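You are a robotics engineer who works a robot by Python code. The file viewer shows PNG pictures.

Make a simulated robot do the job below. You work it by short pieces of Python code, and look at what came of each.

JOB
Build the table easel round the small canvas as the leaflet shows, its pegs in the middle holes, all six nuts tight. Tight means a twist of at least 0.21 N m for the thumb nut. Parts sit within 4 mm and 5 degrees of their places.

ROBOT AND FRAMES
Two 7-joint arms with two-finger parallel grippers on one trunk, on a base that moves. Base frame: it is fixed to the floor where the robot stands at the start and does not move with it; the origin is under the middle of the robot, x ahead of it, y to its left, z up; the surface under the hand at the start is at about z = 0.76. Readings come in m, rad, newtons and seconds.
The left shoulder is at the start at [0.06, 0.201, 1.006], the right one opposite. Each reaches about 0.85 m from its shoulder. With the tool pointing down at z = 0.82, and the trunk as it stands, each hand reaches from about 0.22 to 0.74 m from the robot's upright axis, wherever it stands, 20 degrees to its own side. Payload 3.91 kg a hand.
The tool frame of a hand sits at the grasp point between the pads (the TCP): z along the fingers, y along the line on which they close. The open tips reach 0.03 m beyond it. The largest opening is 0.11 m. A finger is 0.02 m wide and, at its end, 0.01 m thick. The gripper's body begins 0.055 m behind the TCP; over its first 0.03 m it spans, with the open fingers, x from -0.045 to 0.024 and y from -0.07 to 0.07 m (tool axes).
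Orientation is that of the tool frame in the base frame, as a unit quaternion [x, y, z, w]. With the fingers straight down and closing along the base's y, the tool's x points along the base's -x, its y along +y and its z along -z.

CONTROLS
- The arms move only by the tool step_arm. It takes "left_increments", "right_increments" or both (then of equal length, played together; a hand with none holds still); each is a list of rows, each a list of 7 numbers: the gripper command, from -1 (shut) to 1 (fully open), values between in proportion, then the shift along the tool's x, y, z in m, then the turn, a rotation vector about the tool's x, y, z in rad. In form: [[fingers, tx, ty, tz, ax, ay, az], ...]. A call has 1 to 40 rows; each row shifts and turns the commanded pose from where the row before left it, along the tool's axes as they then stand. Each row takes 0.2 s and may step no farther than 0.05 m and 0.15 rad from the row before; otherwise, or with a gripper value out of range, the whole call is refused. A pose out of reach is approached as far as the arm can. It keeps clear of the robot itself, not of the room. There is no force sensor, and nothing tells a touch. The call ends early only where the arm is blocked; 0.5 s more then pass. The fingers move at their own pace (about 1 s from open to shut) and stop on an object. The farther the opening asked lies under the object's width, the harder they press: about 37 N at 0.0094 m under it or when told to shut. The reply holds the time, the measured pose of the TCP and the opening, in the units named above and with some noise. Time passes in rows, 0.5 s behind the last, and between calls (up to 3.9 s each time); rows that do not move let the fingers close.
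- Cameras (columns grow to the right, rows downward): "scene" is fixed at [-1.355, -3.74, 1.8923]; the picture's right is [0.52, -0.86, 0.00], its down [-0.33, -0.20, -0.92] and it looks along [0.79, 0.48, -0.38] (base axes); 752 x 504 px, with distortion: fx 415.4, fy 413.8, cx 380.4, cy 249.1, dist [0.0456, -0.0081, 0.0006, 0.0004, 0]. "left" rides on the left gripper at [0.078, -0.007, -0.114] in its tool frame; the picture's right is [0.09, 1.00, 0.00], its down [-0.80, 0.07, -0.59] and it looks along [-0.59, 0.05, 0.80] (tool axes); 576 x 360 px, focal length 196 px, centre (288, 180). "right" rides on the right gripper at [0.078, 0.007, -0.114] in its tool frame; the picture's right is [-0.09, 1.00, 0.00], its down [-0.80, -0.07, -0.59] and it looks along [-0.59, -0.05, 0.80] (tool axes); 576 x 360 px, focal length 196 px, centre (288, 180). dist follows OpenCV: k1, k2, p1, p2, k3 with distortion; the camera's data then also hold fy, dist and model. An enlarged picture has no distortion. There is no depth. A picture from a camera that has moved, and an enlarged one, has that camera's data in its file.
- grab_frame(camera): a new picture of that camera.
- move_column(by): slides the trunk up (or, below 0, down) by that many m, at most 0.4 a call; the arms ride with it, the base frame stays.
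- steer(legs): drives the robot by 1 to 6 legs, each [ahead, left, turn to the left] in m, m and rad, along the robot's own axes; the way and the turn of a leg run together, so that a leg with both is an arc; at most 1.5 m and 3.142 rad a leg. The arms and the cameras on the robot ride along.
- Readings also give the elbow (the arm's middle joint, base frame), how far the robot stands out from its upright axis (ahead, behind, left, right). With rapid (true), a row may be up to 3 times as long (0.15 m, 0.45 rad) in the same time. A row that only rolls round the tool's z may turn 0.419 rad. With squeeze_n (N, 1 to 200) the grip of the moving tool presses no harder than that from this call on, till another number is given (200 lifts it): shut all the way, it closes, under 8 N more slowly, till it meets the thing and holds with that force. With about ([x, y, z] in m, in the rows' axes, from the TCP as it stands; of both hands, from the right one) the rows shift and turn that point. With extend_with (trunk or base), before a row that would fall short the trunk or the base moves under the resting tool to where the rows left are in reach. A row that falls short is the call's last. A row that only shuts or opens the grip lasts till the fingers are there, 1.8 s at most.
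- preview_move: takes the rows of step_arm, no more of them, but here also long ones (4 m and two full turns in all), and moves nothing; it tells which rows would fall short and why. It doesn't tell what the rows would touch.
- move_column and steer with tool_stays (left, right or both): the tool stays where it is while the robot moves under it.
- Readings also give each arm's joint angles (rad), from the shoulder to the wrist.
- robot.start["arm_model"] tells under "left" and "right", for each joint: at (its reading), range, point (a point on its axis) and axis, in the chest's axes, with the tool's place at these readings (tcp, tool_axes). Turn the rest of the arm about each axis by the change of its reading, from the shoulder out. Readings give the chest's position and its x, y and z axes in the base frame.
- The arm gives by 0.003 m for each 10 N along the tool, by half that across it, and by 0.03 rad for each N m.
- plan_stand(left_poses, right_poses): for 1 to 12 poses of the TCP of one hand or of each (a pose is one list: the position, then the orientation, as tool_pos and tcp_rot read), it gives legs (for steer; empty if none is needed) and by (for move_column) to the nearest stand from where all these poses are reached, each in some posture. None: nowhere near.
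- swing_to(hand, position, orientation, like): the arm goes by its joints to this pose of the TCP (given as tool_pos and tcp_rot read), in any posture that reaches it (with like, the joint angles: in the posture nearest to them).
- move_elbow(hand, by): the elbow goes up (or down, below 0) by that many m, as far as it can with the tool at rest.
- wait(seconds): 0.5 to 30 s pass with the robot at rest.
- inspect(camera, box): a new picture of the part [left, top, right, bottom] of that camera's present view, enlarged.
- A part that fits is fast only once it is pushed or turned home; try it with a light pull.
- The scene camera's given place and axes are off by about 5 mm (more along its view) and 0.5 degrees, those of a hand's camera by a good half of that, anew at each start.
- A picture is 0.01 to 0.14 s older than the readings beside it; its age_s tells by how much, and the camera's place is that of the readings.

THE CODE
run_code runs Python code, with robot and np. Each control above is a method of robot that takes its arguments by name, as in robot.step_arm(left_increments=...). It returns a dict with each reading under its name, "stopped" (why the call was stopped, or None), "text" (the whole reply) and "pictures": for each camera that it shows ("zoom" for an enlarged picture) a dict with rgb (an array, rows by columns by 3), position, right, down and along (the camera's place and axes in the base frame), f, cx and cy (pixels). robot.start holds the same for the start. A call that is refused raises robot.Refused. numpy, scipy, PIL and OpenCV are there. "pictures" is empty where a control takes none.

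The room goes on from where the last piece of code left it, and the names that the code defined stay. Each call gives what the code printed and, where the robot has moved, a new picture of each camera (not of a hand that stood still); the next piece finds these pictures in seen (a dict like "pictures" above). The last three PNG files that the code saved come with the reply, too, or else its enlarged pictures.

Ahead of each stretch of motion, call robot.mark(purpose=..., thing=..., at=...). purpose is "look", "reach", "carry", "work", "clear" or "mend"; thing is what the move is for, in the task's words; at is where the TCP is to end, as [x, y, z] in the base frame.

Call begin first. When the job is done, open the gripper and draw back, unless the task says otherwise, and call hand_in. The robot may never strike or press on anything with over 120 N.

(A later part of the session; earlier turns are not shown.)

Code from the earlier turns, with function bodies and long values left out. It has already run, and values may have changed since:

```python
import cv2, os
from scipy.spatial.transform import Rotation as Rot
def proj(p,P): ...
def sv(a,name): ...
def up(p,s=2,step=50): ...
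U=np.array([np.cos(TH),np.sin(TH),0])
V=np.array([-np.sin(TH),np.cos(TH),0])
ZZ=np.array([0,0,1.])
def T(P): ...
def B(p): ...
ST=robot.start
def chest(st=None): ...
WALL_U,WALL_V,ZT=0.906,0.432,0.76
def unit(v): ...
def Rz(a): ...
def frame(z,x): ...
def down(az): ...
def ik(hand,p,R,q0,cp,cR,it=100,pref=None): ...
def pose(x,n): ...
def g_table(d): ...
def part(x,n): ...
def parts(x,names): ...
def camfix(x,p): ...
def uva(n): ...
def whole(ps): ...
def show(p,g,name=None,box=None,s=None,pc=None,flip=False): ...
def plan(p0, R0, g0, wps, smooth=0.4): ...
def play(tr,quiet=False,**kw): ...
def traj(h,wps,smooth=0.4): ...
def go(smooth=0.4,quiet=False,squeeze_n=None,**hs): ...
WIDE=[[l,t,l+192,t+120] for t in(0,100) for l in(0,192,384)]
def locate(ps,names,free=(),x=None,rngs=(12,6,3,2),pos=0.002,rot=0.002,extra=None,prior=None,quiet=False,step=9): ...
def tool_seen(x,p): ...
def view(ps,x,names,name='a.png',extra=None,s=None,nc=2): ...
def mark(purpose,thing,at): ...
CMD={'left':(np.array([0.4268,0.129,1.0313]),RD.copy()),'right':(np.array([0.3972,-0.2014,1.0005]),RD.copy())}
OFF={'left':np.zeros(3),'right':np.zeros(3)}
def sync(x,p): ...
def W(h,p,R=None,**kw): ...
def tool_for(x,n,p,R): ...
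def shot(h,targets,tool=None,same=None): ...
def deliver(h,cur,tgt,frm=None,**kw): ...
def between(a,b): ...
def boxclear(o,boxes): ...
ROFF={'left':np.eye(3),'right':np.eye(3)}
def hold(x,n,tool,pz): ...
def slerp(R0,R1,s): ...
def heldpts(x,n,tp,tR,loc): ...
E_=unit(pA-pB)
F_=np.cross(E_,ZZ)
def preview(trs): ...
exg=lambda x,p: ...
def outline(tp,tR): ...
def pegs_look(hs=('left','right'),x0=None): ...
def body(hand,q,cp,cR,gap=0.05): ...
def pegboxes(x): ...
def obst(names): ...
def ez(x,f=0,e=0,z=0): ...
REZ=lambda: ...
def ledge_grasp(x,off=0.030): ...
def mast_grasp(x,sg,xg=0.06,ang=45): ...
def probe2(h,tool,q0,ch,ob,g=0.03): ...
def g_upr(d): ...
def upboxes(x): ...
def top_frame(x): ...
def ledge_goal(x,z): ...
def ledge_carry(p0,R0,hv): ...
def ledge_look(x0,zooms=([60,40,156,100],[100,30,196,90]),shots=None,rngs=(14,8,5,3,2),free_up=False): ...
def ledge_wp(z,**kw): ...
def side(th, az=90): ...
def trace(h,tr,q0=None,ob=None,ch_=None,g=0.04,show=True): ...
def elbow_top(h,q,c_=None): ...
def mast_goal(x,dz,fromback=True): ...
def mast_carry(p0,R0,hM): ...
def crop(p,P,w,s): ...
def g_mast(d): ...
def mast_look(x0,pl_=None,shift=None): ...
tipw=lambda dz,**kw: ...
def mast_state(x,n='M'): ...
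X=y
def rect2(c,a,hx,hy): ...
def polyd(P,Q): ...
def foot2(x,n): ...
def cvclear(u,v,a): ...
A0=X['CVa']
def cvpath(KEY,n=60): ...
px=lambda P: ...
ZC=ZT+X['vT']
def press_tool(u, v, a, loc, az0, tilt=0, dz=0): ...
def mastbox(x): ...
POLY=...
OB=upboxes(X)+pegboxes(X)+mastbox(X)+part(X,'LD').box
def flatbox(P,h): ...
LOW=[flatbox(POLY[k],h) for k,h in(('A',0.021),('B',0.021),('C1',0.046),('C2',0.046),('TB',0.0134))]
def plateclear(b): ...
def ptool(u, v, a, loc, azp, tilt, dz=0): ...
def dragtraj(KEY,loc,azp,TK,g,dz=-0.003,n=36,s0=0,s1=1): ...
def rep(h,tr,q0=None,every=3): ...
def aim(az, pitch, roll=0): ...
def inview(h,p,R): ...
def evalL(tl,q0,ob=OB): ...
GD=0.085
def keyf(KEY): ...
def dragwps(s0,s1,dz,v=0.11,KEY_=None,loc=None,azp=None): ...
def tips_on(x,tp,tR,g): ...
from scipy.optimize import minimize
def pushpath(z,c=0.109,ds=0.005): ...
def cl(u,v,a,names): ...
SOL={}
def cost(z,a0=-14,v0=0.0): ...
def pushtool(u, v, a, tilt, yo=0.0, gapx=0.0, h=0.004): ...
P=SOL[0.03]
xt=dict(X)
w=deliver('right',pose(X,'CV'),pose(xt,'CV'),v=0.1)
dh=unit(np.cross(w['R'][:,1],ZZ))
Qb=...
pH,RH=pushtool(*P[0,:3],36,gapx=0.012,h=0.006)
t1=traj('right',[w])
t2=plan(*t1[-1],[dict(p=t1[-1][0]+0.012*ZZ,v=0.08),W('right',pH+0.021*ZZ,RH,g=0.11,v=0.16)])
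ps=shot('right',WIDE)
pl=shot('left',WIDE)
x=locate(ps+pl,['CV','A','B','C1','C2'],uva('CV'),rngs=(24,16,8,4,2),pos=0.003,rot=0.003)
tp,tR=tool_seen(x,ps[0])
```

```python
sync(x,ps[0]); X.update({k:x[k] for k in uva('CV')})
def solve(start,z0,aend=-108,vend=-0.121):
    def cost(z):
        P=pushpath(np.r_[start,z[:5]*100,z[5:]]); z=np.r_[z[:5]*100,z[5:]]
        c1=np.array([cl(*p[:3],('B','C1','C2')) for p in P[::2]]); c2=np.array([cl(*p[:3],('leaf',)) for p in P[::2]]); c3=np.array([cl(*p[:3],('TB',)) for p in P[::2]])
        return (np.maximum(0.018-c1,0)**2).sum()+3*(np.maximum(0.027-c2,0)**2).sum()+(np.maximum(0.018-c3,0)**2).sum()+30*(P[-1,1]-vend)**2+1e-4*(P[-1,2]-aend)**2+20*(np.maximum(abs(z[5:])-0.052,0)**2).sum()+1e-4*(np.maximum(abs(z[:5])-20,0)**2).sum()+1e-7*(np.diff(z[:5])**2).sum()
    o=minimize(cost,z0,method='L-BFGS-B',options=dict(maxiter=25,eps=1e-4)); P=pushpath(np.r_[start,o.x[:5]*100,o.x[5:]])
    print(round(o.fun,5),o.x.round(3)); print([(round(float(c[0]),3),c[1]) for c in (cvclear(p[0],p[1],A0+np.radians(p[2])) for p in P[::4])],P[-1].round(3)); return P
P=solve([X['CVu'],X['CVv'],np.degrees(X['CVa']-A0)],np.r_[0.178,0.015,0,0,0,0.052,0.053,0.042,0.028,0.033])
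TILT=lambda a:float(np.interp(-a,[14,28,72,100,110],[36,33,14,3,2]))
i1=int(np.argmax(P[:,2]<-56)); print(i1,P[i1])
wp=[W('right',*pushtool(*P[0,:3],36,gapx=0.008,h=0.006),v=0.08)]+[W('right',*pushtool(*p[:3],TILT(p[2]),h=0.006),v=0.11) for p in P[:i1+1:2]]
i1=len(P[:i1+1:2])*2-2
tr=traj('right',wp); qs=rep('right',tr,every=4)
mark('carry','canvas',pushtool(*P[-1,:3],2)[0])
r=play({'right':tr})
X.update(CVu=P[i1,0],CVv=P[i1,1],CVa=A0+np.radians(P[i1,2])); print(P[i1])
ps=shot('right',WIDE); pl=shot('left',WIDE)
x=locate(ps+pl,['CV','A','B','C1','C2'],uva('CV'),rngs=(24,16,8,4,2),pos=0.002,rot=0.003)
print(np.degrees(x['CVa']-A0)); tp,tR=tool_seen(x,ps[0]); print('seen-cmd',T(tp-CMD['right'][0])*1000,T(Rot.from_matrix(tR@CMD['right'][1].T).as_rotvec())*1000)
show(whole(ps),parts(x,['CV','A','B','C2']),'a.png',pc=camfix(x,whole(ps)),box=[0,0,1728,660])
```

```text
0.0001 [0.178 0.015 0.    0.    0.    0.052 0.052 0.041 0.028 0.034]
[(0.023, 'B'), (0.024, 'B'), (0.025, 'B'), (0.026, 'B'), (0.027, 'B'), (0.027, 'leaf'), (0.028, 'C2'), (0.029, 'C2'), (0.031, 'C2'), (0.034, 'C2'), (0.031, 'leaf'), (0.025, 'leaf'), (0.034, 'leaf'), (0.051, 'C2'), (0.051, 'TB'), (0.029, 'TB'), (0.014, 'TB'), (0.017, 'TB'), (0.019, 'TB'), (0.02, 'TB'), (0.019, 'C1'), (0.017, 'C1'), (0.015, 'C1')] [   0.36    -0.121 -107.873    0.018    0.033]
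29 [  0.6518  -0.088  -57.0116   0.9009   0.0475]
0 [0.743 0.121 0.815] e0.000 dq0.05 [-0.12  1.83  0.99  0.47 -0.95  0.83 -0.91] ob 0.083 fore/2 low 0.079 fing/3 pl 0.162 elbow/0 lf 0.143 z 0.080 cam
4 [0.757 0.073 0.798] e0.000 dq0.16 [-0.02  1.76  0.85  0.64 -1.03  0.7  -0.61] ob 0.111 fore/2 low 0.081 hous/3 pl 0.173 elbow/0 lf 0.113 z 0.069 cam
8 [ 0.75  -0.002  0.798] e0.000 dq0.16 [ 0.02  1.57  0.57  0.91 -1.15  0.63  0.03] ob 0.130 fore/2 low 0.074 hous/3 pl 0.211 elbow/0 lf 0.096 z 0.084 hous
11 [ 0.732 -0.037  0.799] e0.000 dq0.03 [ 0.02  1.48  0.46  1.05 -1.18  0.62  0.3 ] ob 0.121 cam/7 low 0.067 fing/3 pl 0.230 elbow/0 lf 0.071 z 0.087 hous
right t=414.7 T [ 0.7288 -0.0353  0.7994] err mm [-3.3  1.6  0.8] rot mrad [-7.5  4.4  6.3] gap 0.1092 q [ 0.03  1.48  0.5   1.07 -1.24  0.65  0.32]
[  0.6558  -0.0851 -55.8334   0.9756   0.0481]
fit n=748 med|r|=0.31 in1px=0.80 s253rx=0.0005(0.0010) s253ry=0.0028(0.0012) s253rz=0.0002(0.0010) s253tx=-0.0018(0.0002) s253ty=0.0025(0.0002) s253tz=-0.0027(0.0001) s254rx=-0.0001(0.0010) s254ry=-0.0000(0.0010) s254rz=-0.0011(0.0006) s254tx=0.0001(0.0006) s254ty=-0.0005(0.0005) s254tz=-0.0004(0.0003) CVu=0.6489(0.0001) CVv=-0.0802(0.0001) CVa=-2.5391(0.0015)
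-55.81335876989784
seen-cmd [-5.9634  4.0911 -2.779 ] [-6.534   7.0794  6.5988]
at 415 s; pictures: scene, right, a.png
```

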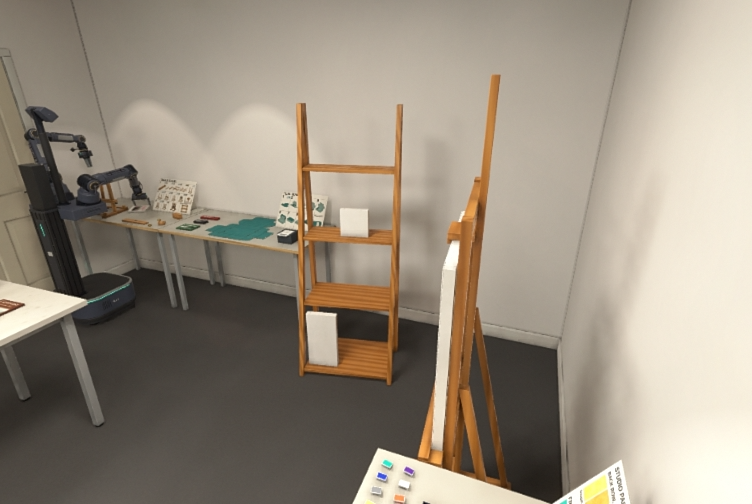

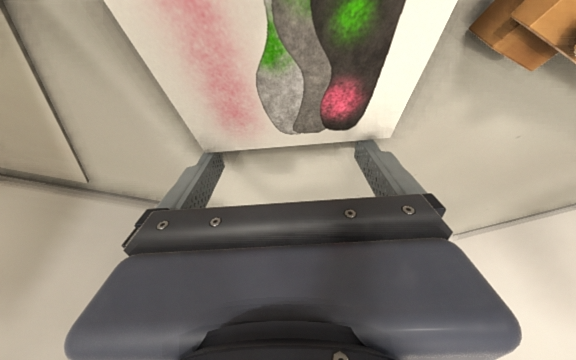

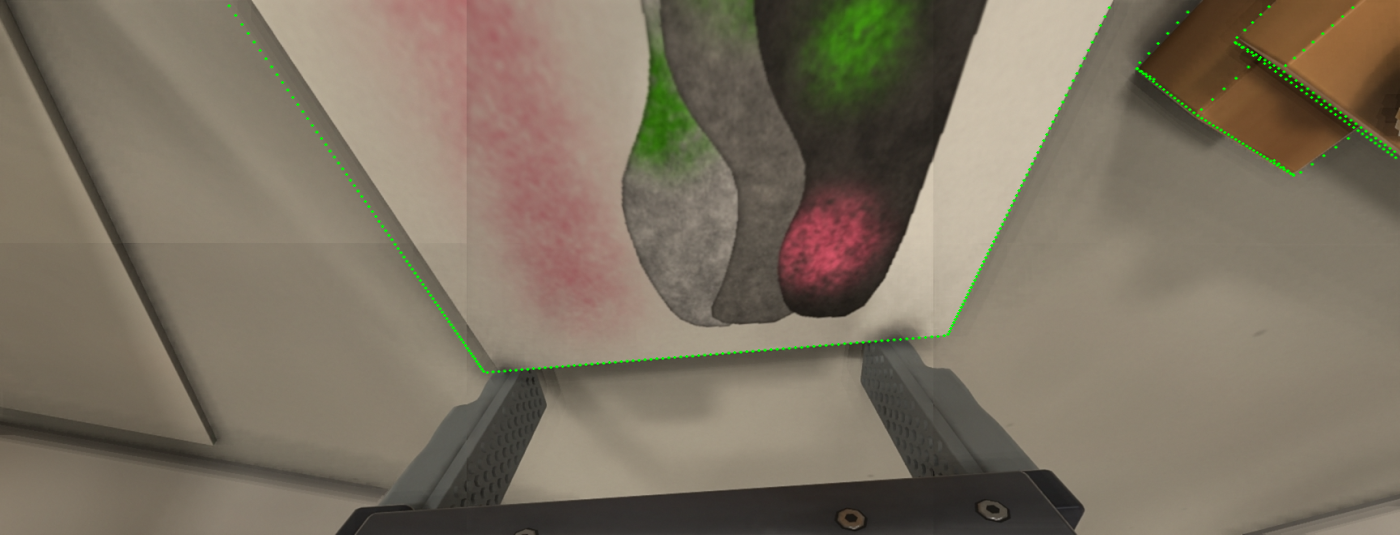

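```python
x=dict(X); x.update(CVu=0.652,CVv=-0.0825)
x=locate(ps,['CV','B','C2'],uva('CV'),x=x,rngs=(12,8,4,2),pos=0.0007,rot=0.002)
print(np.degrees(x['CVa']-A0)); tp,tR=tool_seen(x,ps[0]); print('seen-cmd',T(tp-CMD['right'][0])*1000,T(Rot.from_matrix(tR@CMD['right'][1].T).as_rotvec())*1000)
print(tips_on(x,tp,tR,0.11))
show(whole(ps),parts(x,['CV','A','B','C2']),'a.png',pc=camfix(x,whole(ps)),box=[0,0,1728,660])
```

```text
fit n=260 med|r|=0.17 in1px=0.84 s253rx=0.0015(0.0007) s253ry=0.0019(0.0009) s253rz=-0.0001(0.0006) s253tx=-0.0009(0.0001) s253ty=0.0011(0.0001) s253tz=-0.0014(0.0001) CVu=0.6505(0.0001) CVv=-0.0800(0.0001) CVa=-2.5382(0.0012)
-55.762660622628246
seen-cmd [-5.2034  2.64   -1.3251] [-5.6925  5.9678  6.2445]
[array([-0.0917, -0.0533,  0.0059]), array([-0.0919,  0.0647,  0.0056])]
at 415 s; pictures: a.png
```

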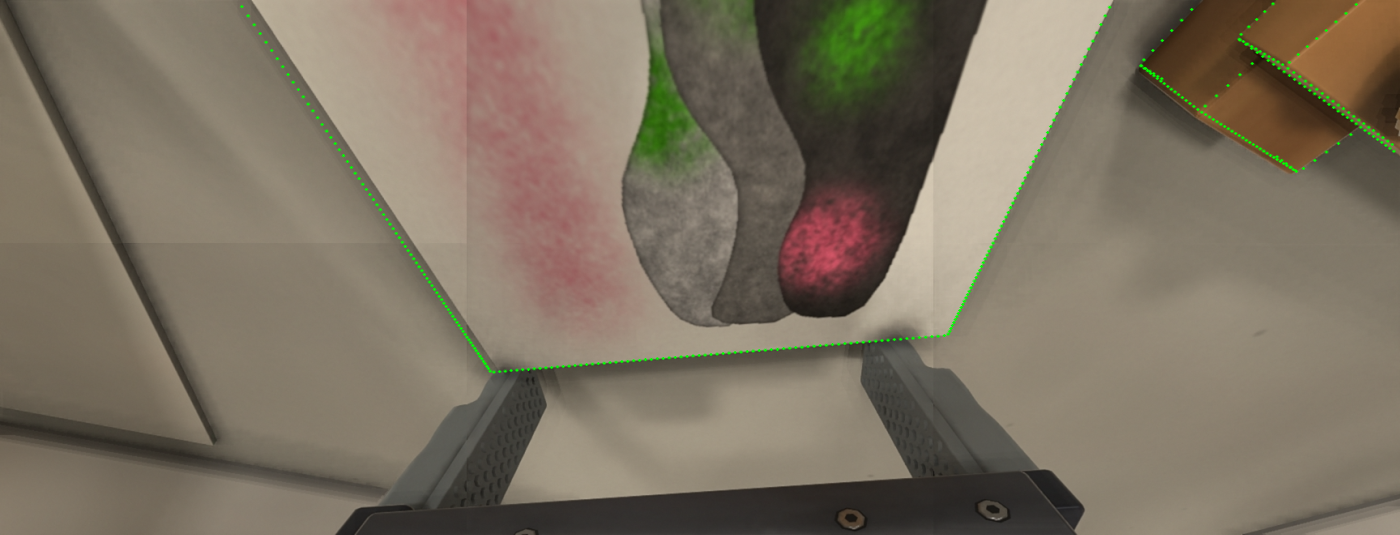

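```python
X.update(CVu=0.6503,CVv=-0.0797,CVa=x['CVa'])
P=solve([X['CVu'],X['CVv'],np.degrees(X['CVa']-A0)],np.r_[-0.02,-0.02,-0.01,0,0,0.045,0.035,0.03,0.033,0.03])
print(P[::8].round(3))
YO=0.0062
wp=[W('right',*pushtool(*p[:3],TILT(p[2]),yo=YO,h=0.006),v=0.12,g=0.102,gnow=True) for p in list(P[2::2])+[P[-1]]]
print(T(wp[0]['p']-CMD['right'][0])*1000)
tr=traj('right',wp); qs=rep('right',tr,every=3)
# the pinch that follows
xe=dict(X); xe.update(CVu=P[-1,0],CVv=P[-1,1],CVa=A0+np.radians(P[-1,2]))
GX=0.055; GDP=0.018
def pinch(x,back_=0.0,dz=0.0):
    c,Rc=pose(x,'CV'); R=frame(-Rc[:,1],Rc[:,0]); return c+Rc@np.array([GX,x['vH']/2-GDP+0.031+back_,x['vT']/2])+dz*ZZ,R
TABLE=[(B([0.6085,-0.11,0.745]),np.stack([U,V,ZZ],1),np.array([0.2955,0.55,0.015]))]
for bk in(0,0.035):
    p,R=pinch(xe,bk); q=trace('right',plan(*tr[-1],[dict(p=p,R=R)]),q0=qs[-1],show=False)[-1]; b=body('right',q,*chest(),0.05); print(T(p),q.round(2),boxclear(b,TABLE),boxclear(b,LOW),plateclear(b))
```

```text
3e-05 [-0.016 -0.014  0.002  0.009  0.     0.052  0.033  0.026  0.051  0.03 ]
[(0.021, 'C2'), (0.023, 'C2'), (0.025, 'C2'), (0.028, 'C2'), (0.031, 'C2'), (0.035, 'C2'), (0.04, 'C2'), (0.044, 'C2'), (0.027, 'TB'), (0.016, 'TB'), (0.019, 'TB'), (0.022, 'TB'), (0.021, 'C1'), (0.018, 'C1'), (0.016, 'C1'), (0.015, 'C1')] [   0.36    -0.121 -107.932    0.928    0.051]
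[[   0.65    -0.08   -55.763    0.       0.   ]
 [   0.615   -0.099  -64.699   -1.518    0.045]
 [   0.578   -0.113  -72.152   -1.466    0.037]
 [   0.539   -0.123  -78.234   -1.186    0.032]
 [   0.5     -0.129  -83.823   -0.527    0.029]
 [   0.46    -0.132  -89.102    0.132    0.026]
 [   0.42    -0.131  -95.072    0.464    0.035]
 [   0.38    -0.126 -103.023    0.75     0.045]]
[-8.456  -7.951   0.0176]
0 [ 0.728 -0.041  0.799] e0.000 dq0.03 [ 0.04  1.47  0.49  1.08 -1.24  0.65  0.36] ob 0.118 wrist/2 low 0.066 fing/3 pl 0.228 elbow/0 lf 0.070 z 0.088 hous
3 [ 0.685 -0.081  0.799] e0.000 dq0.11 [ 0.04  1.36  0.39  1.29 -1.27  0.64  0.69] ob 0.098 cam/5 low 0.048 fing/3 pl 0.250 elbow/0 lf 0.039 z 0.092 hous
6 [ 0.633 -0.112  0.798] e0.000 dq0.10 [ 0.03  1.26  0.3   1.5  -1.31  0.61  0.98] ob 0.078 hous/7 low 0.049 fing/3 pl 0.226 cam/0 lf 0.040 z 0.094 hous
9 [ 0.575 -0.132  0.798] e0.000 dq0.10 [ 0.01  1.18  0.22  1.71 -1.36  0.55  1.26] ob 0.056 hous/5 low 0.063 fing/3 pl 0.172 cam/0 lf 0.102 z 0.096 hous
12 [ 0.515 -0.147  0.798] e0.000 dq0.10 [-0.03  1.13  0.15  1.89 -1.44  0.5   1.57] ob 0.047 fing/5 low 0.072 fing/1 pl 0.120 cam/0 lf 0.171 z 0.098 hous
15 [ 0.457 -0.156  0.797] e0.000 dq0.15 [-0.08  1.1   0.08  2.06 -1.6   0.43  2.  ] ob 0.059 fing/5 low 0.032 fing/4 pl 0.070 cam/0 lf 0.216 z 0.096 box
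16 [ 0.452 -0.157  0.797] e0.000 dq0.05 [-0.08  1.1   0.08  2.07 -1.63  0.43  2.05] ob 0.061 fing/5 low 0.026 fing/4 pl 0.066 cam/0 lf 0.220 z 0.096 box
[ 0.2828 -0.1828  0.7686] [ 1.56  1.6   0.21  1.84 -2.84 -0.89  1.58] (0.0046394629033526535, 'box/0') (0.04870267623869594, 'box/4') (0.05927370583940448, 'hous/0')
[ 0.2722 -0.2161  0.7686] [ 1.57  1.54  0.18  1.8  -2.84 -1.    1.58] (0.01521887551397516, 'box/0') (0.05925307441334557, 'box/4') (0.05926930851271726, 'hous/0')
at 415 s; pictures: none, as the robot has not moved
```

```python
e=P[-1].copy(); hd=A0+np.radians(e[2]); e[0]+=0.007*np.cos(hd); e[1]+=0.007*np.sin(hd)-0.001; e[2]-=0.5; P=np.vstack([P,e])
wp=[W('right',*pushtool(*p[:3],TILT(p[2]),yo=YO,h=0.006),v=0.12,g=0.102,gnow=True) for p in list(P[2:-1:2])+[P[-1]]]
mark('carry','canvas',wp[-1]['p'])
r=go(right=wp,smooth=0.5)
X.update(CVu=P[-1,0],CVv=P[-1,1],CVa=A0+np.radians(P[-1,2])); print(P[-1])
ps=shot('right',WIDE); pl=shot('left',WIDE)
x=locate(ps+pl,['CV','A','B','C1','C2','TB','UB'],uva('CV'),rngs=(24,16,8,4,2),pos=0.002,rot=0.003)
print(np.degrees(x['CVa']-A0)); tp,tR=tool_seen(x,ps[0]); print('seen-cmd',T(tp-CMD['right'][0])*1000,T(Rot.from_matrix(tR@CMD['right'][1].T).as_rotvec())*1000)
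show(whole(ps),parts(x,['CV','A','B','C1','TB']),'a.png',pc=camfix(x,whole(ps)),box=[0,0,1728,660])
show(whole(pl),parts(x,['CV','A','B','C1','C2','TB']),'b.png',pc=camfix(x,whole(pl)),box=[400,200,1100,660])
```

```text
right t=419.2 T [ 0.4454 -0.1557  0.7972] err mm [ 0.2  0.7 -0.1] rot mrad [-2.5 -0.3  7.4] gap 0.1024 q [-0.14  1.1   0.03  2.1  -1.67  0.39  2.14]
[   0.3533   -0.1201 -108.4318    0.9282    0.0508]
fit n=1317 med|r|=0.34 in1px=0.83 s255rx=-0.0007(0.0003) s255ry=0.0030(0.0005) s255rz=-0.0002(0.0002) s255tx=0.0025(0.0001) s255ty=0.0008(0.0001) s255tz=0.0003(0.0000) s256rx=0.0000(0.0009) s256ry=-0.0007(0.0005) s256rz=-0.0023(0.0004) s256tx=-0.0002(0.0003) s256ty=-0.0008(0.0004) s256tz=-0.0006(0.0003) CVu=0.3561(0.0001) CVv=-0.1192(0.0001) CVa=-3.4523(0.0011)
-108.13904539186947
seen-cmd [-2.2225  1.5021  0.1947] [-2.6405  2.7577  7.1454]
at 419 s; pictures: scene, right, a.png, b.png
```

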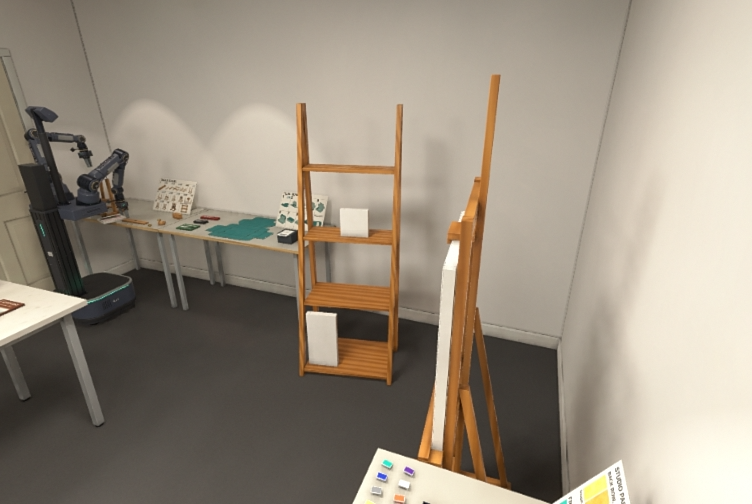

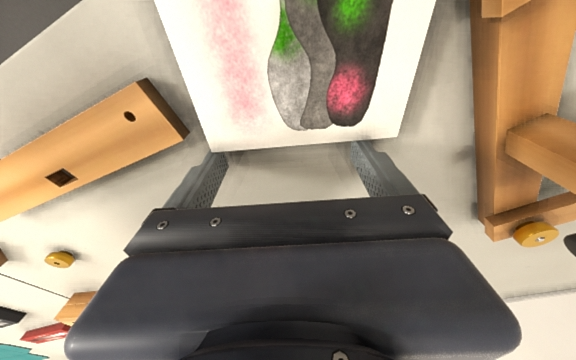

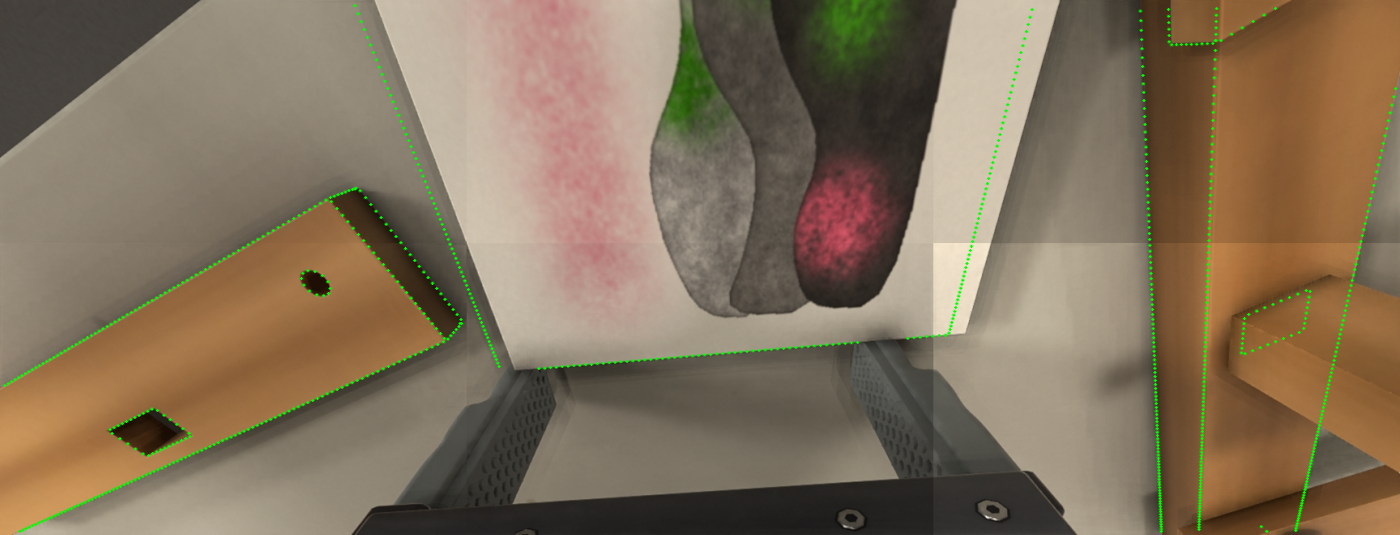

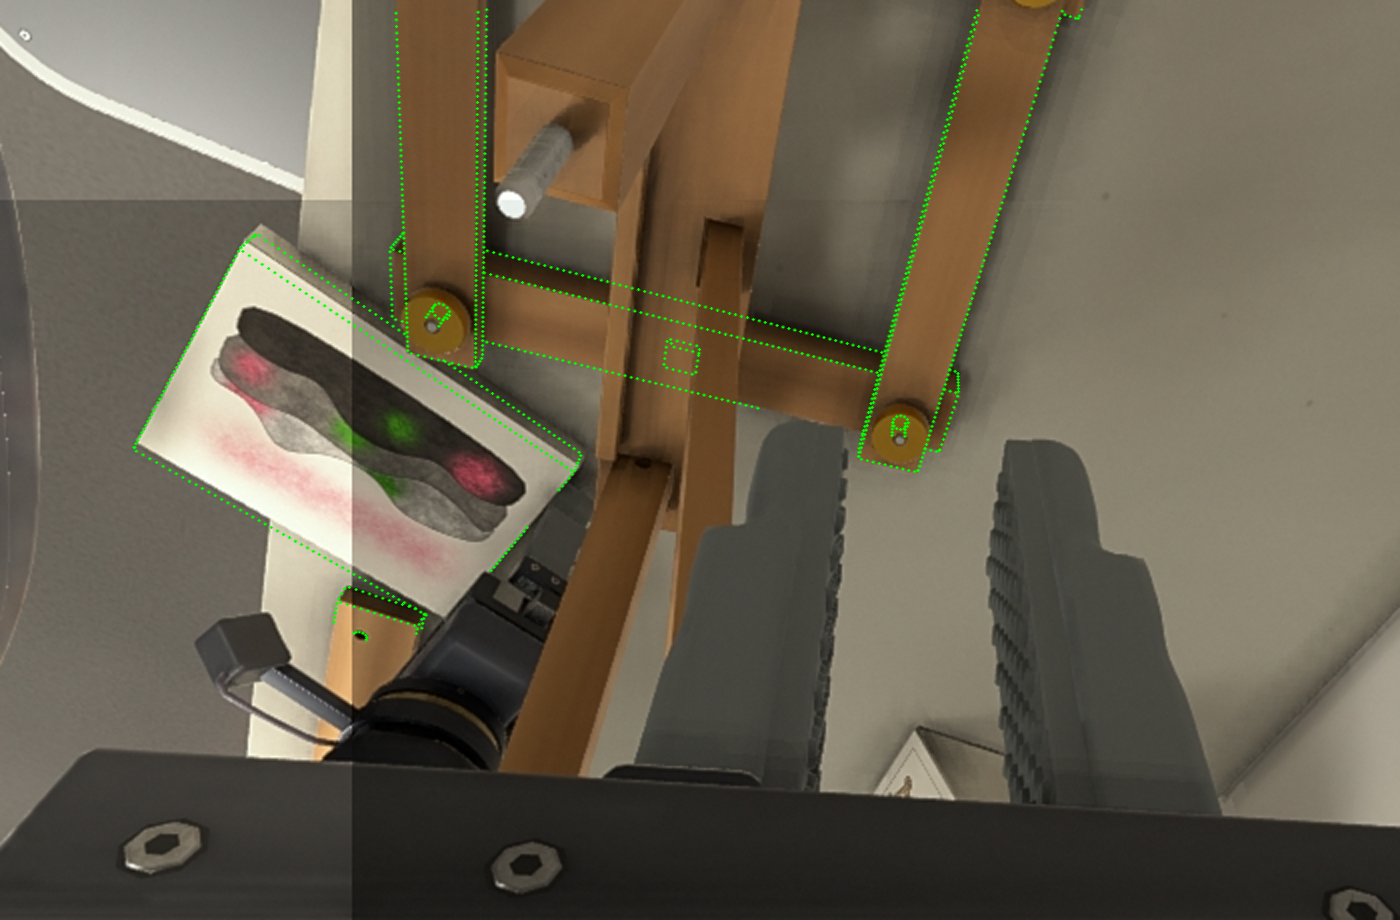

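```python
x['CVv']+=0.0045; x['CVu']+=0.0012
x=locate(ps+pl,['CV','A','B','C1','C2','TB'],uva('CV')+['vH'],x=x,rngs=(6,4,2),pos=0.002,rot=0.003)
print(np.degrees(x['CVa']-A0),cvclear(x['CVu'],x['CVv'],x['CVa']))
show(whole(ps),parts(x,['CV','A','B','C1','TB']),'a.png',pc=camfix(x,whole(ps)),box=[0,0,1728,660])
sync(x,ps[0]); X.update({k:x[k] for k in uva('CV')})
CVB=part(X,'CV').box
p0,R0=CMD['right']; pP,RP=pinch(X,0.04)
def rep2(h,tr,q0=None,every=2,obs={}):
    q=np.array(ST[h+'_joint angles'] if q0 is None else q0,float); c_=chest(); qs=[]
    for i,(p,R,g) in enumerate(tr):
        qn,e=ik(h,p,R,q,*c_); dq=abs(qn-q).max(); q=qn; qs.append(q); b=body(h,q,*c_,max(g,0.02))
        if i%every==0 or i==len(tr)-1:
            print(i,T(p).round(3),'e%.3f dq%.2f'%(e,dq),q.round(2),'pl %.3f %s'%plateclear(b),*['%s %.3f %s'%(k,*boxclear(b,v)) for k,v in obs.items()])
    return qs
for az,pt in((120,55),(100,45)):
    Rm=frame(aim(az,pt)[:,2],Rz(165)@U)
    wp=[dict(p=p0+0.03*ZZ+0.008*U,v=0.12),W('right',B([0.385,-0.20,0.85]),Rm,g=0.05),W('right',pP+0.035*ZZ-0.005*U,slerp(Rm,RP,0.75)),W('right',pP,RP)]
    tr=traj('right',wp); qs=rep2('right',tr,obs=dict(tab=TABLE,low=LOW,cv=CVB))
```

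```text
fit n=1312 med|r|=0.32 in1px=0.86 s255rx=-0.0008(0.0003) s255ry=0.0033(0.0005) s255rz=-0.0005(0.0002) s255tx=0.0026(0.0001) s255ty=0.0009(0.0001) s255tz=0.0004(0.0000) s256rx=-0.0005(0.0008) s256ry=-0.0004(0.0011) s256rz=-0.0023(0.0004) s256tx=-0.0001(0.0006) s256ty=-0.0006(0.0004) s256tz=-0.0007(0.0003) CVu=0.3576(0.0001) CVv=-0.1146(0.0001) CVa=-3.4535(0.0007) vH=0.1388(0.0001)
-108.20818032034825 (np.float64(0.01), 'C1')
0 [ 0.447 -0.156  0.803] e0.000 dq0.06 [-0.14  1.08  0.03  2.1  -1.61  0.38  2.08] pl 0.061 cam/0 tab 0.013 fing/0 low 0.021 fing/4 cv 0.004 fing/0
2 [ 0.443 -0.163  0.83 ] e0.000 dq0.21 [-0.02  0.97  0.1   2.13 -1.37  0.36  1.74] pl 0.062 cam/0 tab 0.036 fing/0 low 0.032 fing/4 cv 0.020 fing/0
4 [ 0.416 -0.182  0.84 ] e0.000 dq0.30 [ 0.41  0.94  0.37  2.16 -1.07  0.41  1.14] pl 0.052 cam/0 tab 0.039 fing/0 low 0.029 fing/4 cv 0.023 fing/0
6 [ 0.388 -0.199  0.847] e0.000 dq0.20 [ 0.82  1.01  0.6   2.15 -0.86  0.58  0.68] pl 0.040 cam/0 tab 0.043 fing/0 low 0.031 fing/4 cv 0.032 fing/0
8 [ 0.353 -0.205  0.837] e0.000 dq0.17 [ 1.15  1.11  0.65  2.23 -0.87  0.49  0.4 ] pl -0.012 cam/0 tab 0.030 fing/0 low 0.021 fing/4 cv 0.026 fing/0
10 [ 0.316 -0.21   0.823] e0.000 dq0.21 [ 1.55  1.29  0.69  2.24 -0.88  0.52  0.05] pl -0.042 cam/0 tab 0.016 fing/0 low 0.041 fing/4 cv 0.024 fing/0
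12 [ 0.28  -0.214  0.809] e0.000 dq0.20 [ 1.93  1.5   0.71  2.15 -0.81  0.73 -0.35] pl -0.017 hous/0 tab 0.025 fing/0 low 0.055 box/4 cv 0.029 fing/0
14 [ 0.268 -0.215  0.785] e0.000 dq0.14 [ 2.13  1.71  0.7   1.94 -0.7   0.99 -0.66] pl 0.030 hous/0 tab 0.020 box/0 low 0.062 box/4 cv 0.028 fing/0
16 [ 0.27  -0.215  0.768] e0.000 dq0.04 [ 2.16  1.82  0.7   1.8  -0.63  1.12 -0.77] pl 0.060 hous/0 tab 0.018 box/0 low 0.062 box/4 cv 0.029 fing/0
0 [ 0.447 -0.156  0.804] e0.000 dq0.06 [-0.14  1.08  0.03  2.1  -1.61  0.38  2.08] pl 0.061 cam/0 tab 0.013 fing/0 low 0.021 fing/4 cv 0.004 fing/0
2 [ 0.445 -0.162  0.83 ] e0.000 dq0.10 [-0.05  0.97  0.07  2.15 -1.49  0.31  1.87] pl 0.060 cam/0 tab 0.035 fing/0 low 0.032 fing/4 cv 0.018 fing/0
4 [ 0.423 -0.177  0.837] e0.000 dq0.33 [ 0.33  0.92  0.24  2.21 -1.33  0.19  1.39] pl 0.042 cam/0 tab 0.033 fing/0 low 0.028 fing/4 cv 0.017 fing/0
6 [ 0.401 -0.192  0.845] e0.000 dq0.30 [ 0.92  1.04  0.64  2.2  -1.04  0.41  0.73] pl 0.027 cam/0 tab 0.039 fing/0 low 0.030 fing/4 cv 0.022 fing/0
8 [ 0.37  -0.203  0.843] e0.000 dq0.18 [ 1.31  1.22  0.8   2.2  -0.91  0.56  0.32] pl -0.007 cam/0 tab 0.036 fing/0 low 0.029 fing/4 cv 0.022 fing/0
10 [ 0.322 -0.209  0.825] e0.000 dq0.21 [ 1.72  1.43  0.79  2.2  -0.89  0.64 -0.07] pl -0.032 cam/0 tab 0.019 fing/0 low 0.033 fing/4 cv 0.019 fing/0
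12 [ 0.276 -0.214  0.805] e0.000 dq0.19 [ 2.07  1.62  0.75  2.08 -0.8   0.88 -0.47] pl -0.002 hous/0 tab 0.024 fing/0 low 0.056 box/4 cv 0.027 fing/0
14 [ 0.269 -0.215  0.774] e0.000 dq0.11 [ 2.18  1.81  0.72  1.85 -0.69  1.11 -0.71] pl 0.051 hous/0 tab 0.018 box/0 low 0.062 box/4 cv 0.027 fing/0
15 [ 0.27  -0.215  0.768] e0.000 dq0.04 [ 2.19  1.84  0.72  1.8  -0.67  1.14 -0.75] pl 0.060 hous/0 tab 0.018 box/0 low 0.062 box/4 cv 0.029 fing/0
at 419 s; pictures: a.png
```

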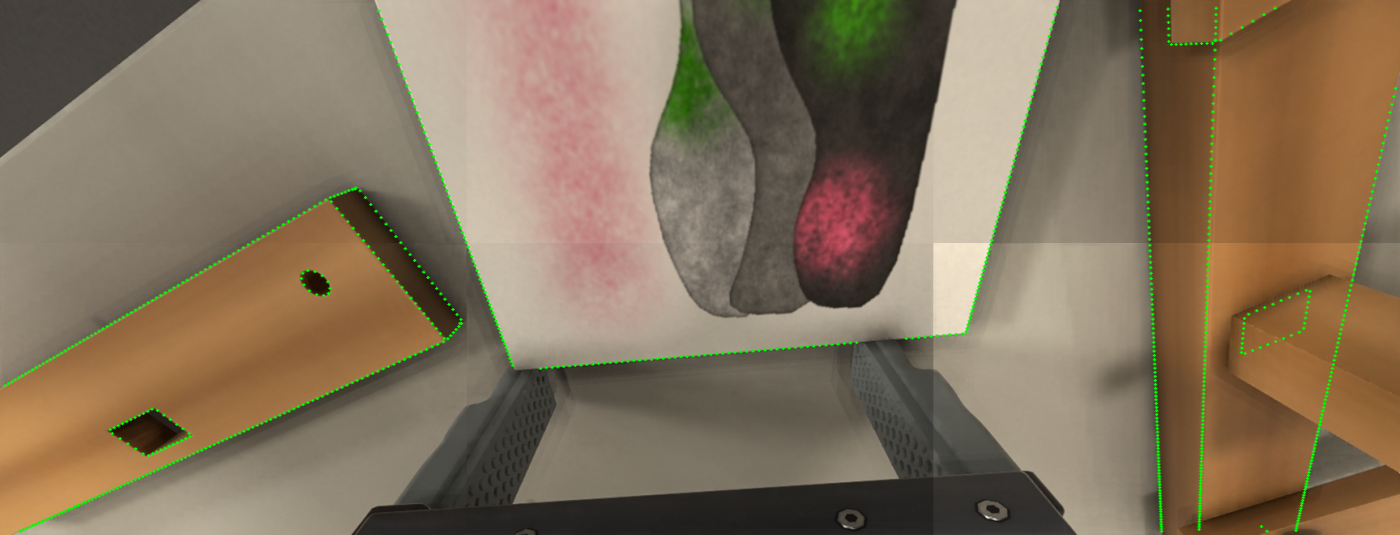

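```python
pw=shot('left',[[0,40,288,220]])[0]
pc=camfix(x,pl[0]); pw.update({k:pc[k] for k in('position','right','down','along')})
im=up(pw,2)
for z,col in((0.96,(0,255,0)),(0.885,(255,0,0))):
    for u in np.arange(0.16,0.301,0.02):
        for v in np.arange(-0.40,0.25,0.05):
            (a,b),d=proj(pw,B([u,v,z])); 
            if z==0.96 or abs(u-0.28)<1e-6: cv2.circle(im,(int(a*2),int(b*2)),2 if abs(u-0.28)>1e-6 else 4,col,-1)
            if z==0.96 and abs(u-0.30)<1e-6: cv2.putText(im,'%.2f'%v,(int(a*2)+5,int(b*2)),0,0.5,(255,255,0),1)
sv(im,'a.png')
r=robot.inspect(camera='scene',box=[50,160,170,240]); sv(r['pictures']['zoom']['rgb'],'b.png')
```

```text
at 419 s; pictures: a.png, b.png
```

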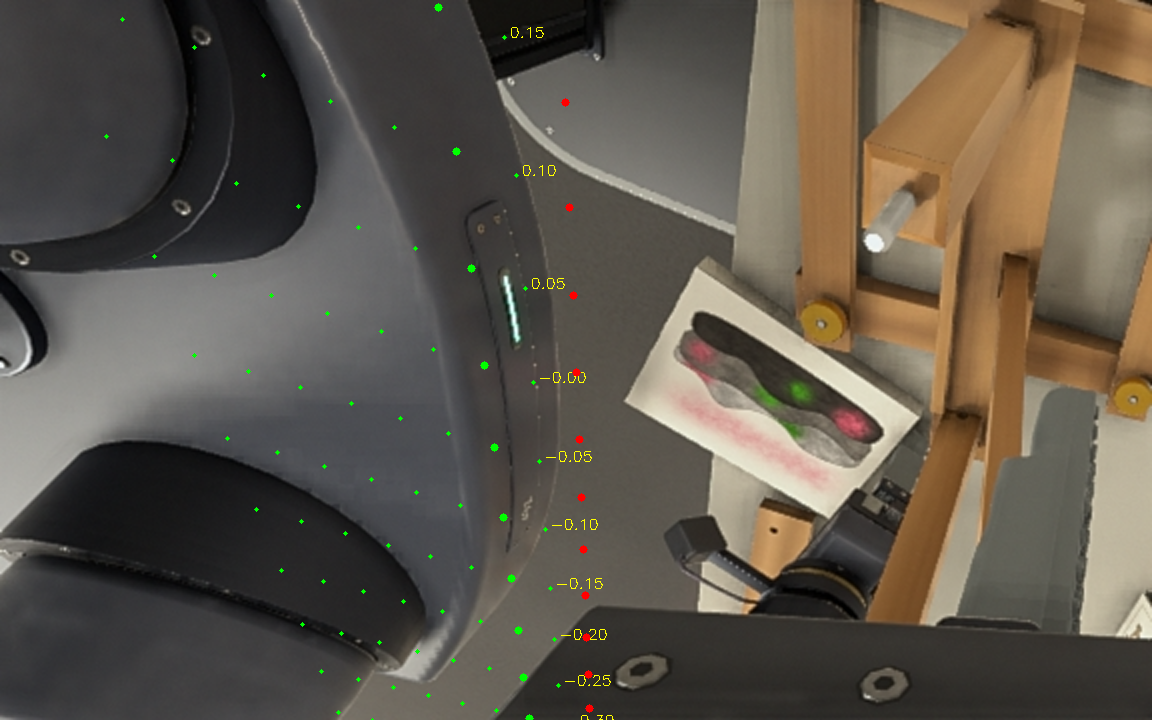

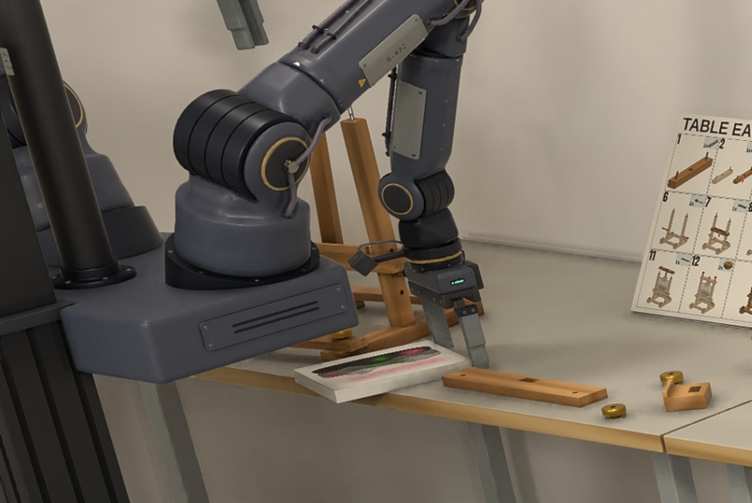

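```python
_I=np.stack([U,V,ZZ],1)
PLATE=[(B([(0.0+uf)/2,-0.048,0.9225]),_I,np.array([uf/2,hw,0.04])) for uf,hw in((0.274,0.10),(0.264,0.17),(0.250,0.245))]
Rm=frame(aim(110,50)[:,2],Rz(165)@U); Rm2=frame(aim(80,22)[:,2],Rz(166)@U)
wpP=[dict(p=p0+0.03*ZZ+0.008*U,v=0.12),W('right',B([0.41,-0.215,0.85]),Rm,g=0.05),W('right',B([0.335,-0.265,0.83]),Rm2),W('right',B([0.275,-0.255,0.79]),RP),W('right',pP,RP,v=0.15)]
tr=traj('right',wpP); qs=rep2('right',tr,obs=dict(tab=TABLE,low=LOW,cv=CVB)); preview({'right':tr})
xs=dict(X); pG,RG=pinch(X); hold(xs,'CV',(pG,RG),pose(X,'CV'))
RCV=np.stack([-E_,ZZ,-F_],1)
def cv_goal(f=0.001,e=0,zb=0.8845): return ez(X,f+X['vT']/2,e,zb+X['vH']/2),RCV
def carry_wps(xs,pG,RG):
    pE,RE=tool_for(xs,'CV',*cv_goal(-0.04,0,0.905))
    return [W('right',pG+0.03*ZZ-0.008*V,RG,v=0.12),W('right',B([0.34,-0.275,0.835]),frame(aim(75,10)[:,2],RG[:,0])),W('right',B([0.42,-0.28,0.96]),frame(aim(90,62)[:,2],Rz(180)@U)),
      W('right',B([0.45,-0.22,1.05]),down(250)),W('right',pE-0.025*F_-0.12*E_,RE),W('right',pE,RE,v=0.15)]
CVP=np.array([[a,b,c] for a in np.linspace(-.0842,.0842,9) for b in np.linspace(-.069,.069,8) for c in(0,0.0173)])
def heldrep(h,tr,xs,n,loc,obs,every=3):
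    out={k:(9,0) for k in obs}
    for i,(p,R,g) in enumerate(tr):
        Pw=heldpts(xs,n,p+OFF[h],ROFF[h]@R,loc)
        for k,v in obs.items(): out[k]=min(out[k],(round(boxclear({'h':(Pw,0)},v)[0],3),i)) if i>2 else out[k]
    print(out)
t2=plan(pG-OFF['right'],ROFF['right'].T@RG,0.0,carry_wps(xs,pG,RG)); q=trace('right',plan(*tr[-1],[W('right',pG,RG)]),q0=qs[-1])[-1]
q2=rep2('right',t2,q,every=3,obs=dict(tab=TABLE,ob=OB)); heldrep('right',t2,xs,'CV',CVP,dict(tab=TABLE,low=LOW,ob=OB,pl=PLATE))
print(between(body('right',q2[-1],*chest(),0.02),body('left',np.array(ST['left_joint angles']),*chest(),0.02)))
```

```text
0 [ 0.447 -0.156  0.803] e0.000 dq0.06 [-0.14  1.08  0.03  2.09 -1.61  0.38  2.08] pl 0.063 cam/0 tab 0.012 fing/0 low 0.021 fing/4 cv 0.004 fing/0
2 [ 0.448 -0.164  0.829] e0.000 dq0.18 [-0.04  0.97  0.08  2.13 -1.42  0.35  1.79] pl 0.066 cam/0 tab 0.035 fing/0 low 0.034 fing/4 cv 0.019 fing/0
4 [ 0.434 -0.184  0.838] e0.000 dq0.33 [ 0.39  0.93  0.33  2.15 -1.13  0.35  1.19] pl 0.072 cam/1 tab 0.035 fing/0 low 0.028 fing/4 cv 0.023 fing/0
6 [ 0.42  -0.205  0.846] e0.000 dq0.25 [ 0.85  1.02  0.64  2.1  -0.88  0.57  0.65] pl 0.078 cam/1 tab 0.041 fing/0 low 0.032 fing/4 cv 0.028 fing/0
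8 [ 0.399 -0.225  0.846] e0.000 dq0.16 [ 1.17  1.12  0.78  2.09 -0.78  0.66  0.31] pl 0.060 cam/2 tab 0.039 fing/0 low 0.026 fing/4 cv 0.036 fing/0
10 [ 0.37  -0.245  0.838] e0.000 dq0.18 [ 1.52  1.26  0.85  2.11 -0.75  0.68 -0.01] pl 0.031 cam/2 tab 0.032 fing/0 low 0.018 fing/4 cv 0.046 fing/0
12 [ 0.339 -0.262  0.829] e0.000 dq0.16 [ 1.83  1.43  0.89  2.06 -0.69  0.83 -0.33] pl 0.042 cam/2 tab 0.025 fing/0 low 0.013 fing/4 cv 0.061 fing/0
14 [ 0.303 -0.261  0.807] e0.000 dq0.12 [ 2.04  1.63  0.84  1.93 -0.62  1.04 -0.59] pl 0.020 hous/2 tab 0.003 hous/0 low 0.034 box/4 cv 0.061 fing/0
16 [ 0.275 -0.239  0.781] e0.000 dq0.06 [ 2.15  1.77  0.75  1.81 -0.59  1.16 -0.75] pl 0.044 hous/2 tab 0.013 box/0 low 0.057 box/4 cv 0.045 fing/0
18 [ 0.27  -0.215  0.768] e0.000 dq0.01 [ 2.16  1.82  0.7   1.8  -0.63  1.12 -0.78] pl 0.057 hous/2 tab 0.018 box/0 low 0.062 box/4 cv 0.029 fing/0
every row is in reach
right 3 e 0.0002 dq 0.06 wall 0.582 fing/left@2 obst 9.000  q [ 2.14  1.88  0.65  1.85 -0.68  1.01 -0.75] q4max 1.85 |q7|max 0.77 q2min 1.84 [-0.03 -0.45  0.94]
0 [ 0.282 -0.179  0.775] e0.000 dq0.02 [ 2.14  1.87  0.66  1.87 -0.68  1.   -0.74] pl 0.051 hous/2 tab 0.006 box/0 ob 0.229 fing/5
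3 [ 0.318 -0.239  0.82 ] e0.000 dq0.09 [ 2.04  1.68  0.85  1.96 -0.6   1.   -0.57] pl 0.022 hous/2 tab 0.009 hous/0 ob 0.234 fing/5
6 [ 0.363 -0.278  0.867] e0.000 dq0.12 [ 1.84  1.38  1.02  2.08 -0.63  0.85 -0.3 ] pl 0.054 cam/2 tab 0.076 fing/0 ob 0.237 fing/5
9 [ 0.396 -0.28   0.92 ] e0.000 dq0.14 [ 1.56  0.97  1.11  2.22 -0.7   0.71  0.06] pl 0.069 cam/2 tab 0.124 fing/0 ob 0.230 fing/5
12 [ 0.424 -0.277  0.966] e0.000 dq0.08 [ 1.28  0.69  1.15  2.2  -0.74  0.81  0.26] pl 0.127 cam/2 tab 0.170 fing/0 ob 0.233 fing/5
15 [ 0.434 -0.258  0.994] e0.000 dq0.06 [ 1.11  0.65  1.21  2.17 -0.81  0.98  0.13] pl 0.151 fing/1 tab 0.199 fing/0 ob 0.216 hous/2
18 [ 0.443 -0.24   1.022] e0.000 dq0.06 [ 0.94  0.63  1.26  2.14 -0.88  1.13 -0.02] pl 0.159 fing/1 tab 0.229 fing/0 ob 0.196 box/2
21 [ 0.451 -0.213  1.048] e0.000 dq0.08 [ 0.76  0.64  1.29  2.11 -0.95  1.27 -0.18] pl 0.173 fing/1 tab 0.258 fing/0 ob 0.166 box/2
24 [ 0.442 -0.112  1.054] e0.000 dq0.13 [ 0.36  0.81  1.23  2.04 -1.01  1.35 -0.23] pl 0.160 fing/0 tab 0.264 fing/0 ob 0.075 box/2
27 [ 0.441 -0.018  1.056] e0.000 dq0.10 [ 0.03  0.97  1.14  1.86 -1.05  1.4  -0.18] pl 0.159 fing/0 tab 0.266 fing/0 ob 0.014 fing/2
30 [0.444 0.042 1.056] e0.000 dq0.02 [-0.15  1.07  1.09  1.7  -1.06  1.43 -0.14] pl 0.161 fing/0 tab 0.266 fing/0 ob 0.021 hous/3
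{'tab': (0.035, 3), 'low': (0.034, 3), 'ob': (0.017, 23), 'pl': (0.061, 3)}
(0.09168057255469012, 'wrist-hous')
at 419 s; pictures: scene
```

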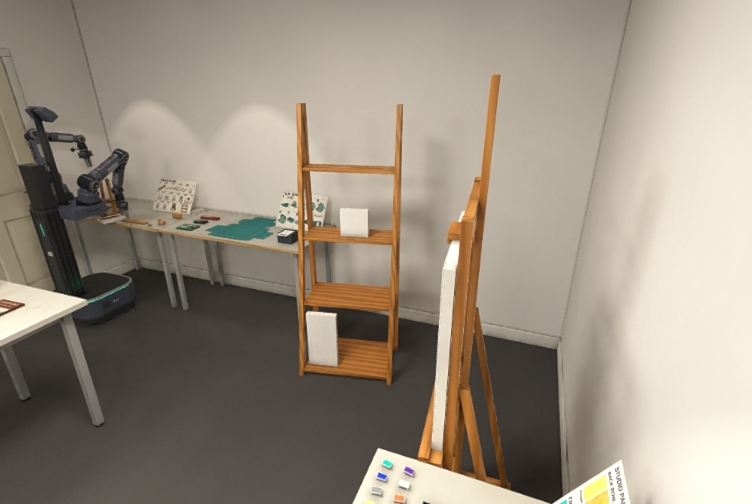

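```python
wpP=[dict(p=p0+0.03*ZZ+0.008*U,v=0.12),W('right',B([0.41,-0.215,0.855]),Rm,g=0.05),W('right',B([0.325,-0.278,0.84]),Rm2),W('right',B([0.266,-0.268,0.80]),RP),W('right',pP-0.003*U,RP,v=0.15)]
tr=traj('right',wpP); qs=rep2('right',tr[9:],trace('right',tr[:9],show=False)[-1],every=1,obs=dict(tab=TABLE,low=LOW,cv=CVB))
ok=all(boxclear(body('right',q,*chest(),0.05),TABLE)[0]>0.011 and plateclear(body('right',q,*chest(),0.05))[0]>0.012 for q in qs)
print(ok)
if ok:
    mark('reach','canvas',pG)
    r=play({'right':tr})
    ps=shot('right',WIDE)
    show(whole(ps),parts(X,['CV','B','C1','TB'])+g_table(X).at(*pose(dict(X,Gu=0,Gv=0,Ga=0),'G')) if False else parts(X,['CV','B','C1','TB']),'a.png',box=[0,0,1728,660])
```

```text
0 [ 0.376 -0.243  0.848] e0.000 dq0.19 [ 1.42  1.18  0.84  2.13 -0.75  0.67  0.1 ] pl 0.037 cam/2 tab 0.041 fing/0 low 0.028 fing/4 cv 0.051 fing/0
1 [ 0.359 -0.256  0.845] e0.000 dq0.19 [ 1.61  1.25  0.88  2.12 -0.72  0.72 -0.08] pl 0.035 cam/2 tab 0.039 fing/0 low 0.025 fing/4 cv 0.061 fing/0
2 [ 0.342 -0.269  0.842] e0.000 dq0.17 [ 1.78  1.34  0.91  2.1  -0.68  0.81 -0.25] pl 0.047 cam/2 tab 0.037 fing/0 low 0.024 fing/4 cv 0.072 fing/0
3 [ 0.324 -0.276  0.836] e0.000 dq0.15 [ 1.91  1.43  0.91  2.05 -0.64  0.91 -0.41] pl 0.045 hous/2 tab 0.032 fing/0 low 0.029 fing/4 cv 0.079 fing/0
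4 [ 0.305 -0.276  0.825] e0.000 dq0.13 [ 2.02  1.53  0.88  1.98 -0.61  1.01 -0.54] pl 0.029 hous/2 tab 0.023 fing/0 low 0.039 fing/4 cv 0.078 fing/0
5 [ 0.286 -0.272  0.812] e0.000 dq0.12 [ 2.1   1.62  0.84  1.9  -0.58  1.12 -0.66] pl 0.027 hous/2 tab 0.017 fing/0 low 0.050 box/4 cv 0.076 fing/0
6 [ 0.272 -0.262  0.798] e0.000 dq0.08 [ 2.15  1.7   0.8   1.84 -0.56  1.19 -0.73] pl 0.033 hous/2 tab 0.023 fing/0 low 0.060 box/4 cv 0.069 fing/0
7 [ 0.268 -0.242  0.784] e0.000 dq0.06 [ 2.17  1.76  0.75  1.81 -0.59  1.17 -0.77] pl 0.042 hous/2 tab 0.021 box/0 low 0.065 box/4 cv 0.049 fing/0
8 [ 0.267 -0.222  0.772] e0.000 dq0.04 [ 2.17  1.8   0.71  1.81 -0.62  1.13 -0.78] pl 0.053 hous/2 tab 0.021 box/0 low 0.065 box/4 cv 0.033 fing/0
9 [ 0.267 -0.215  0.768] e0.000 dq0.02 [ 2.17  1.82  0.69  1.81 -0.63  1.12 -0.78] pl 0.057 hous/2 tab 0.021 box/0 low 0.065 box/4 cv 0.030 fing/0
True
right t=423.4 T [ 0.2662 -0.216   0.7699] err mm [-0.8 -0.6  1.5] rot mrad [-4.1  3.5  4.4] gap 0.0503 q [ 2.02  1.7   0.57  1.82 -0.4   1.02 -0.97]
at 423 s; pictures: scene, right, a.png
```

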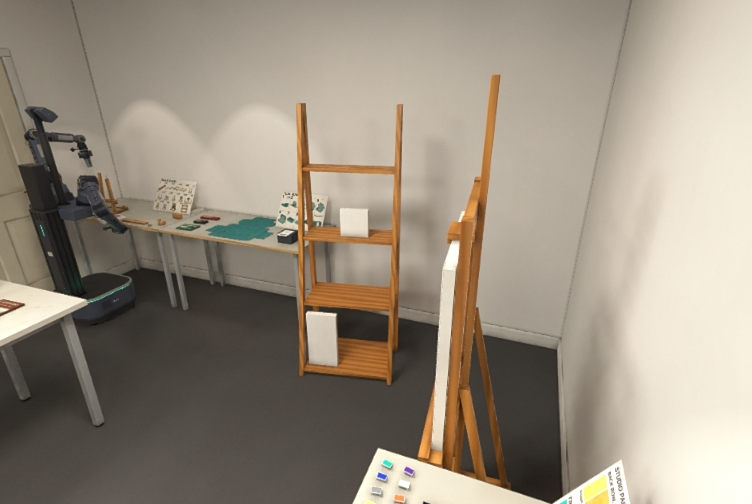

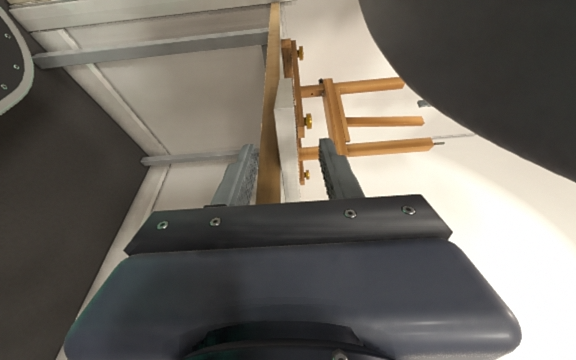

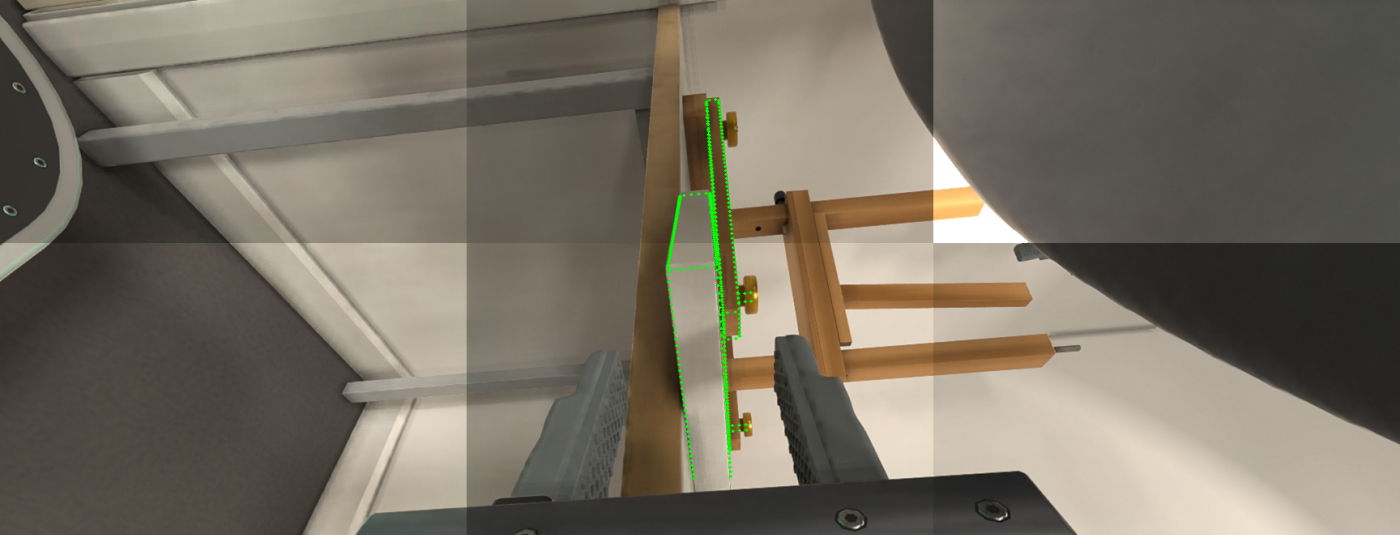

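```python
pz=shot('right',[[240,60,368,140],[240,125,368,205],[330,70,458,150]],same=ps[0])
NM=['CV','A','B','C1','UA','UB','LD','M']
x=locate(ps+pz,NM,uva('CV'),prior={'CVu':0.001,'CVv':0.001,'CVa':0.004},rngs=(16,8,4,2),pos=0.003,rot=0.004)
tp,tR=tool_seen(x,ps[0]); print('seen-cmd',T(tp-CMD['right'][0])*1000,T(Rot.from_matrix(tR@CMD['right'][1].T).as_rotvec())*1000)
view(pz,x,NM,'a.png')
```

```text
fit n=2431 med|r|=0.36 in1px=0.85 s258rx=-0.0027(0.0001) s258ry=0.0040(0.0002) s258rz=-0.0017(0.0004) s258tx=0.0005(0.0003) s258ty=-0.0015(0.0001) s258tz=0.0016(0.0000) CVu=0.3579(0.0002) CVv=-0.1143(0.0003) CVa=-3.4530(0.0013)
seen-cmd [-1.8417 -0.253   1.1316] [-6.069   7.9052  2.7903]
at 423 s; pictures: a.png
```

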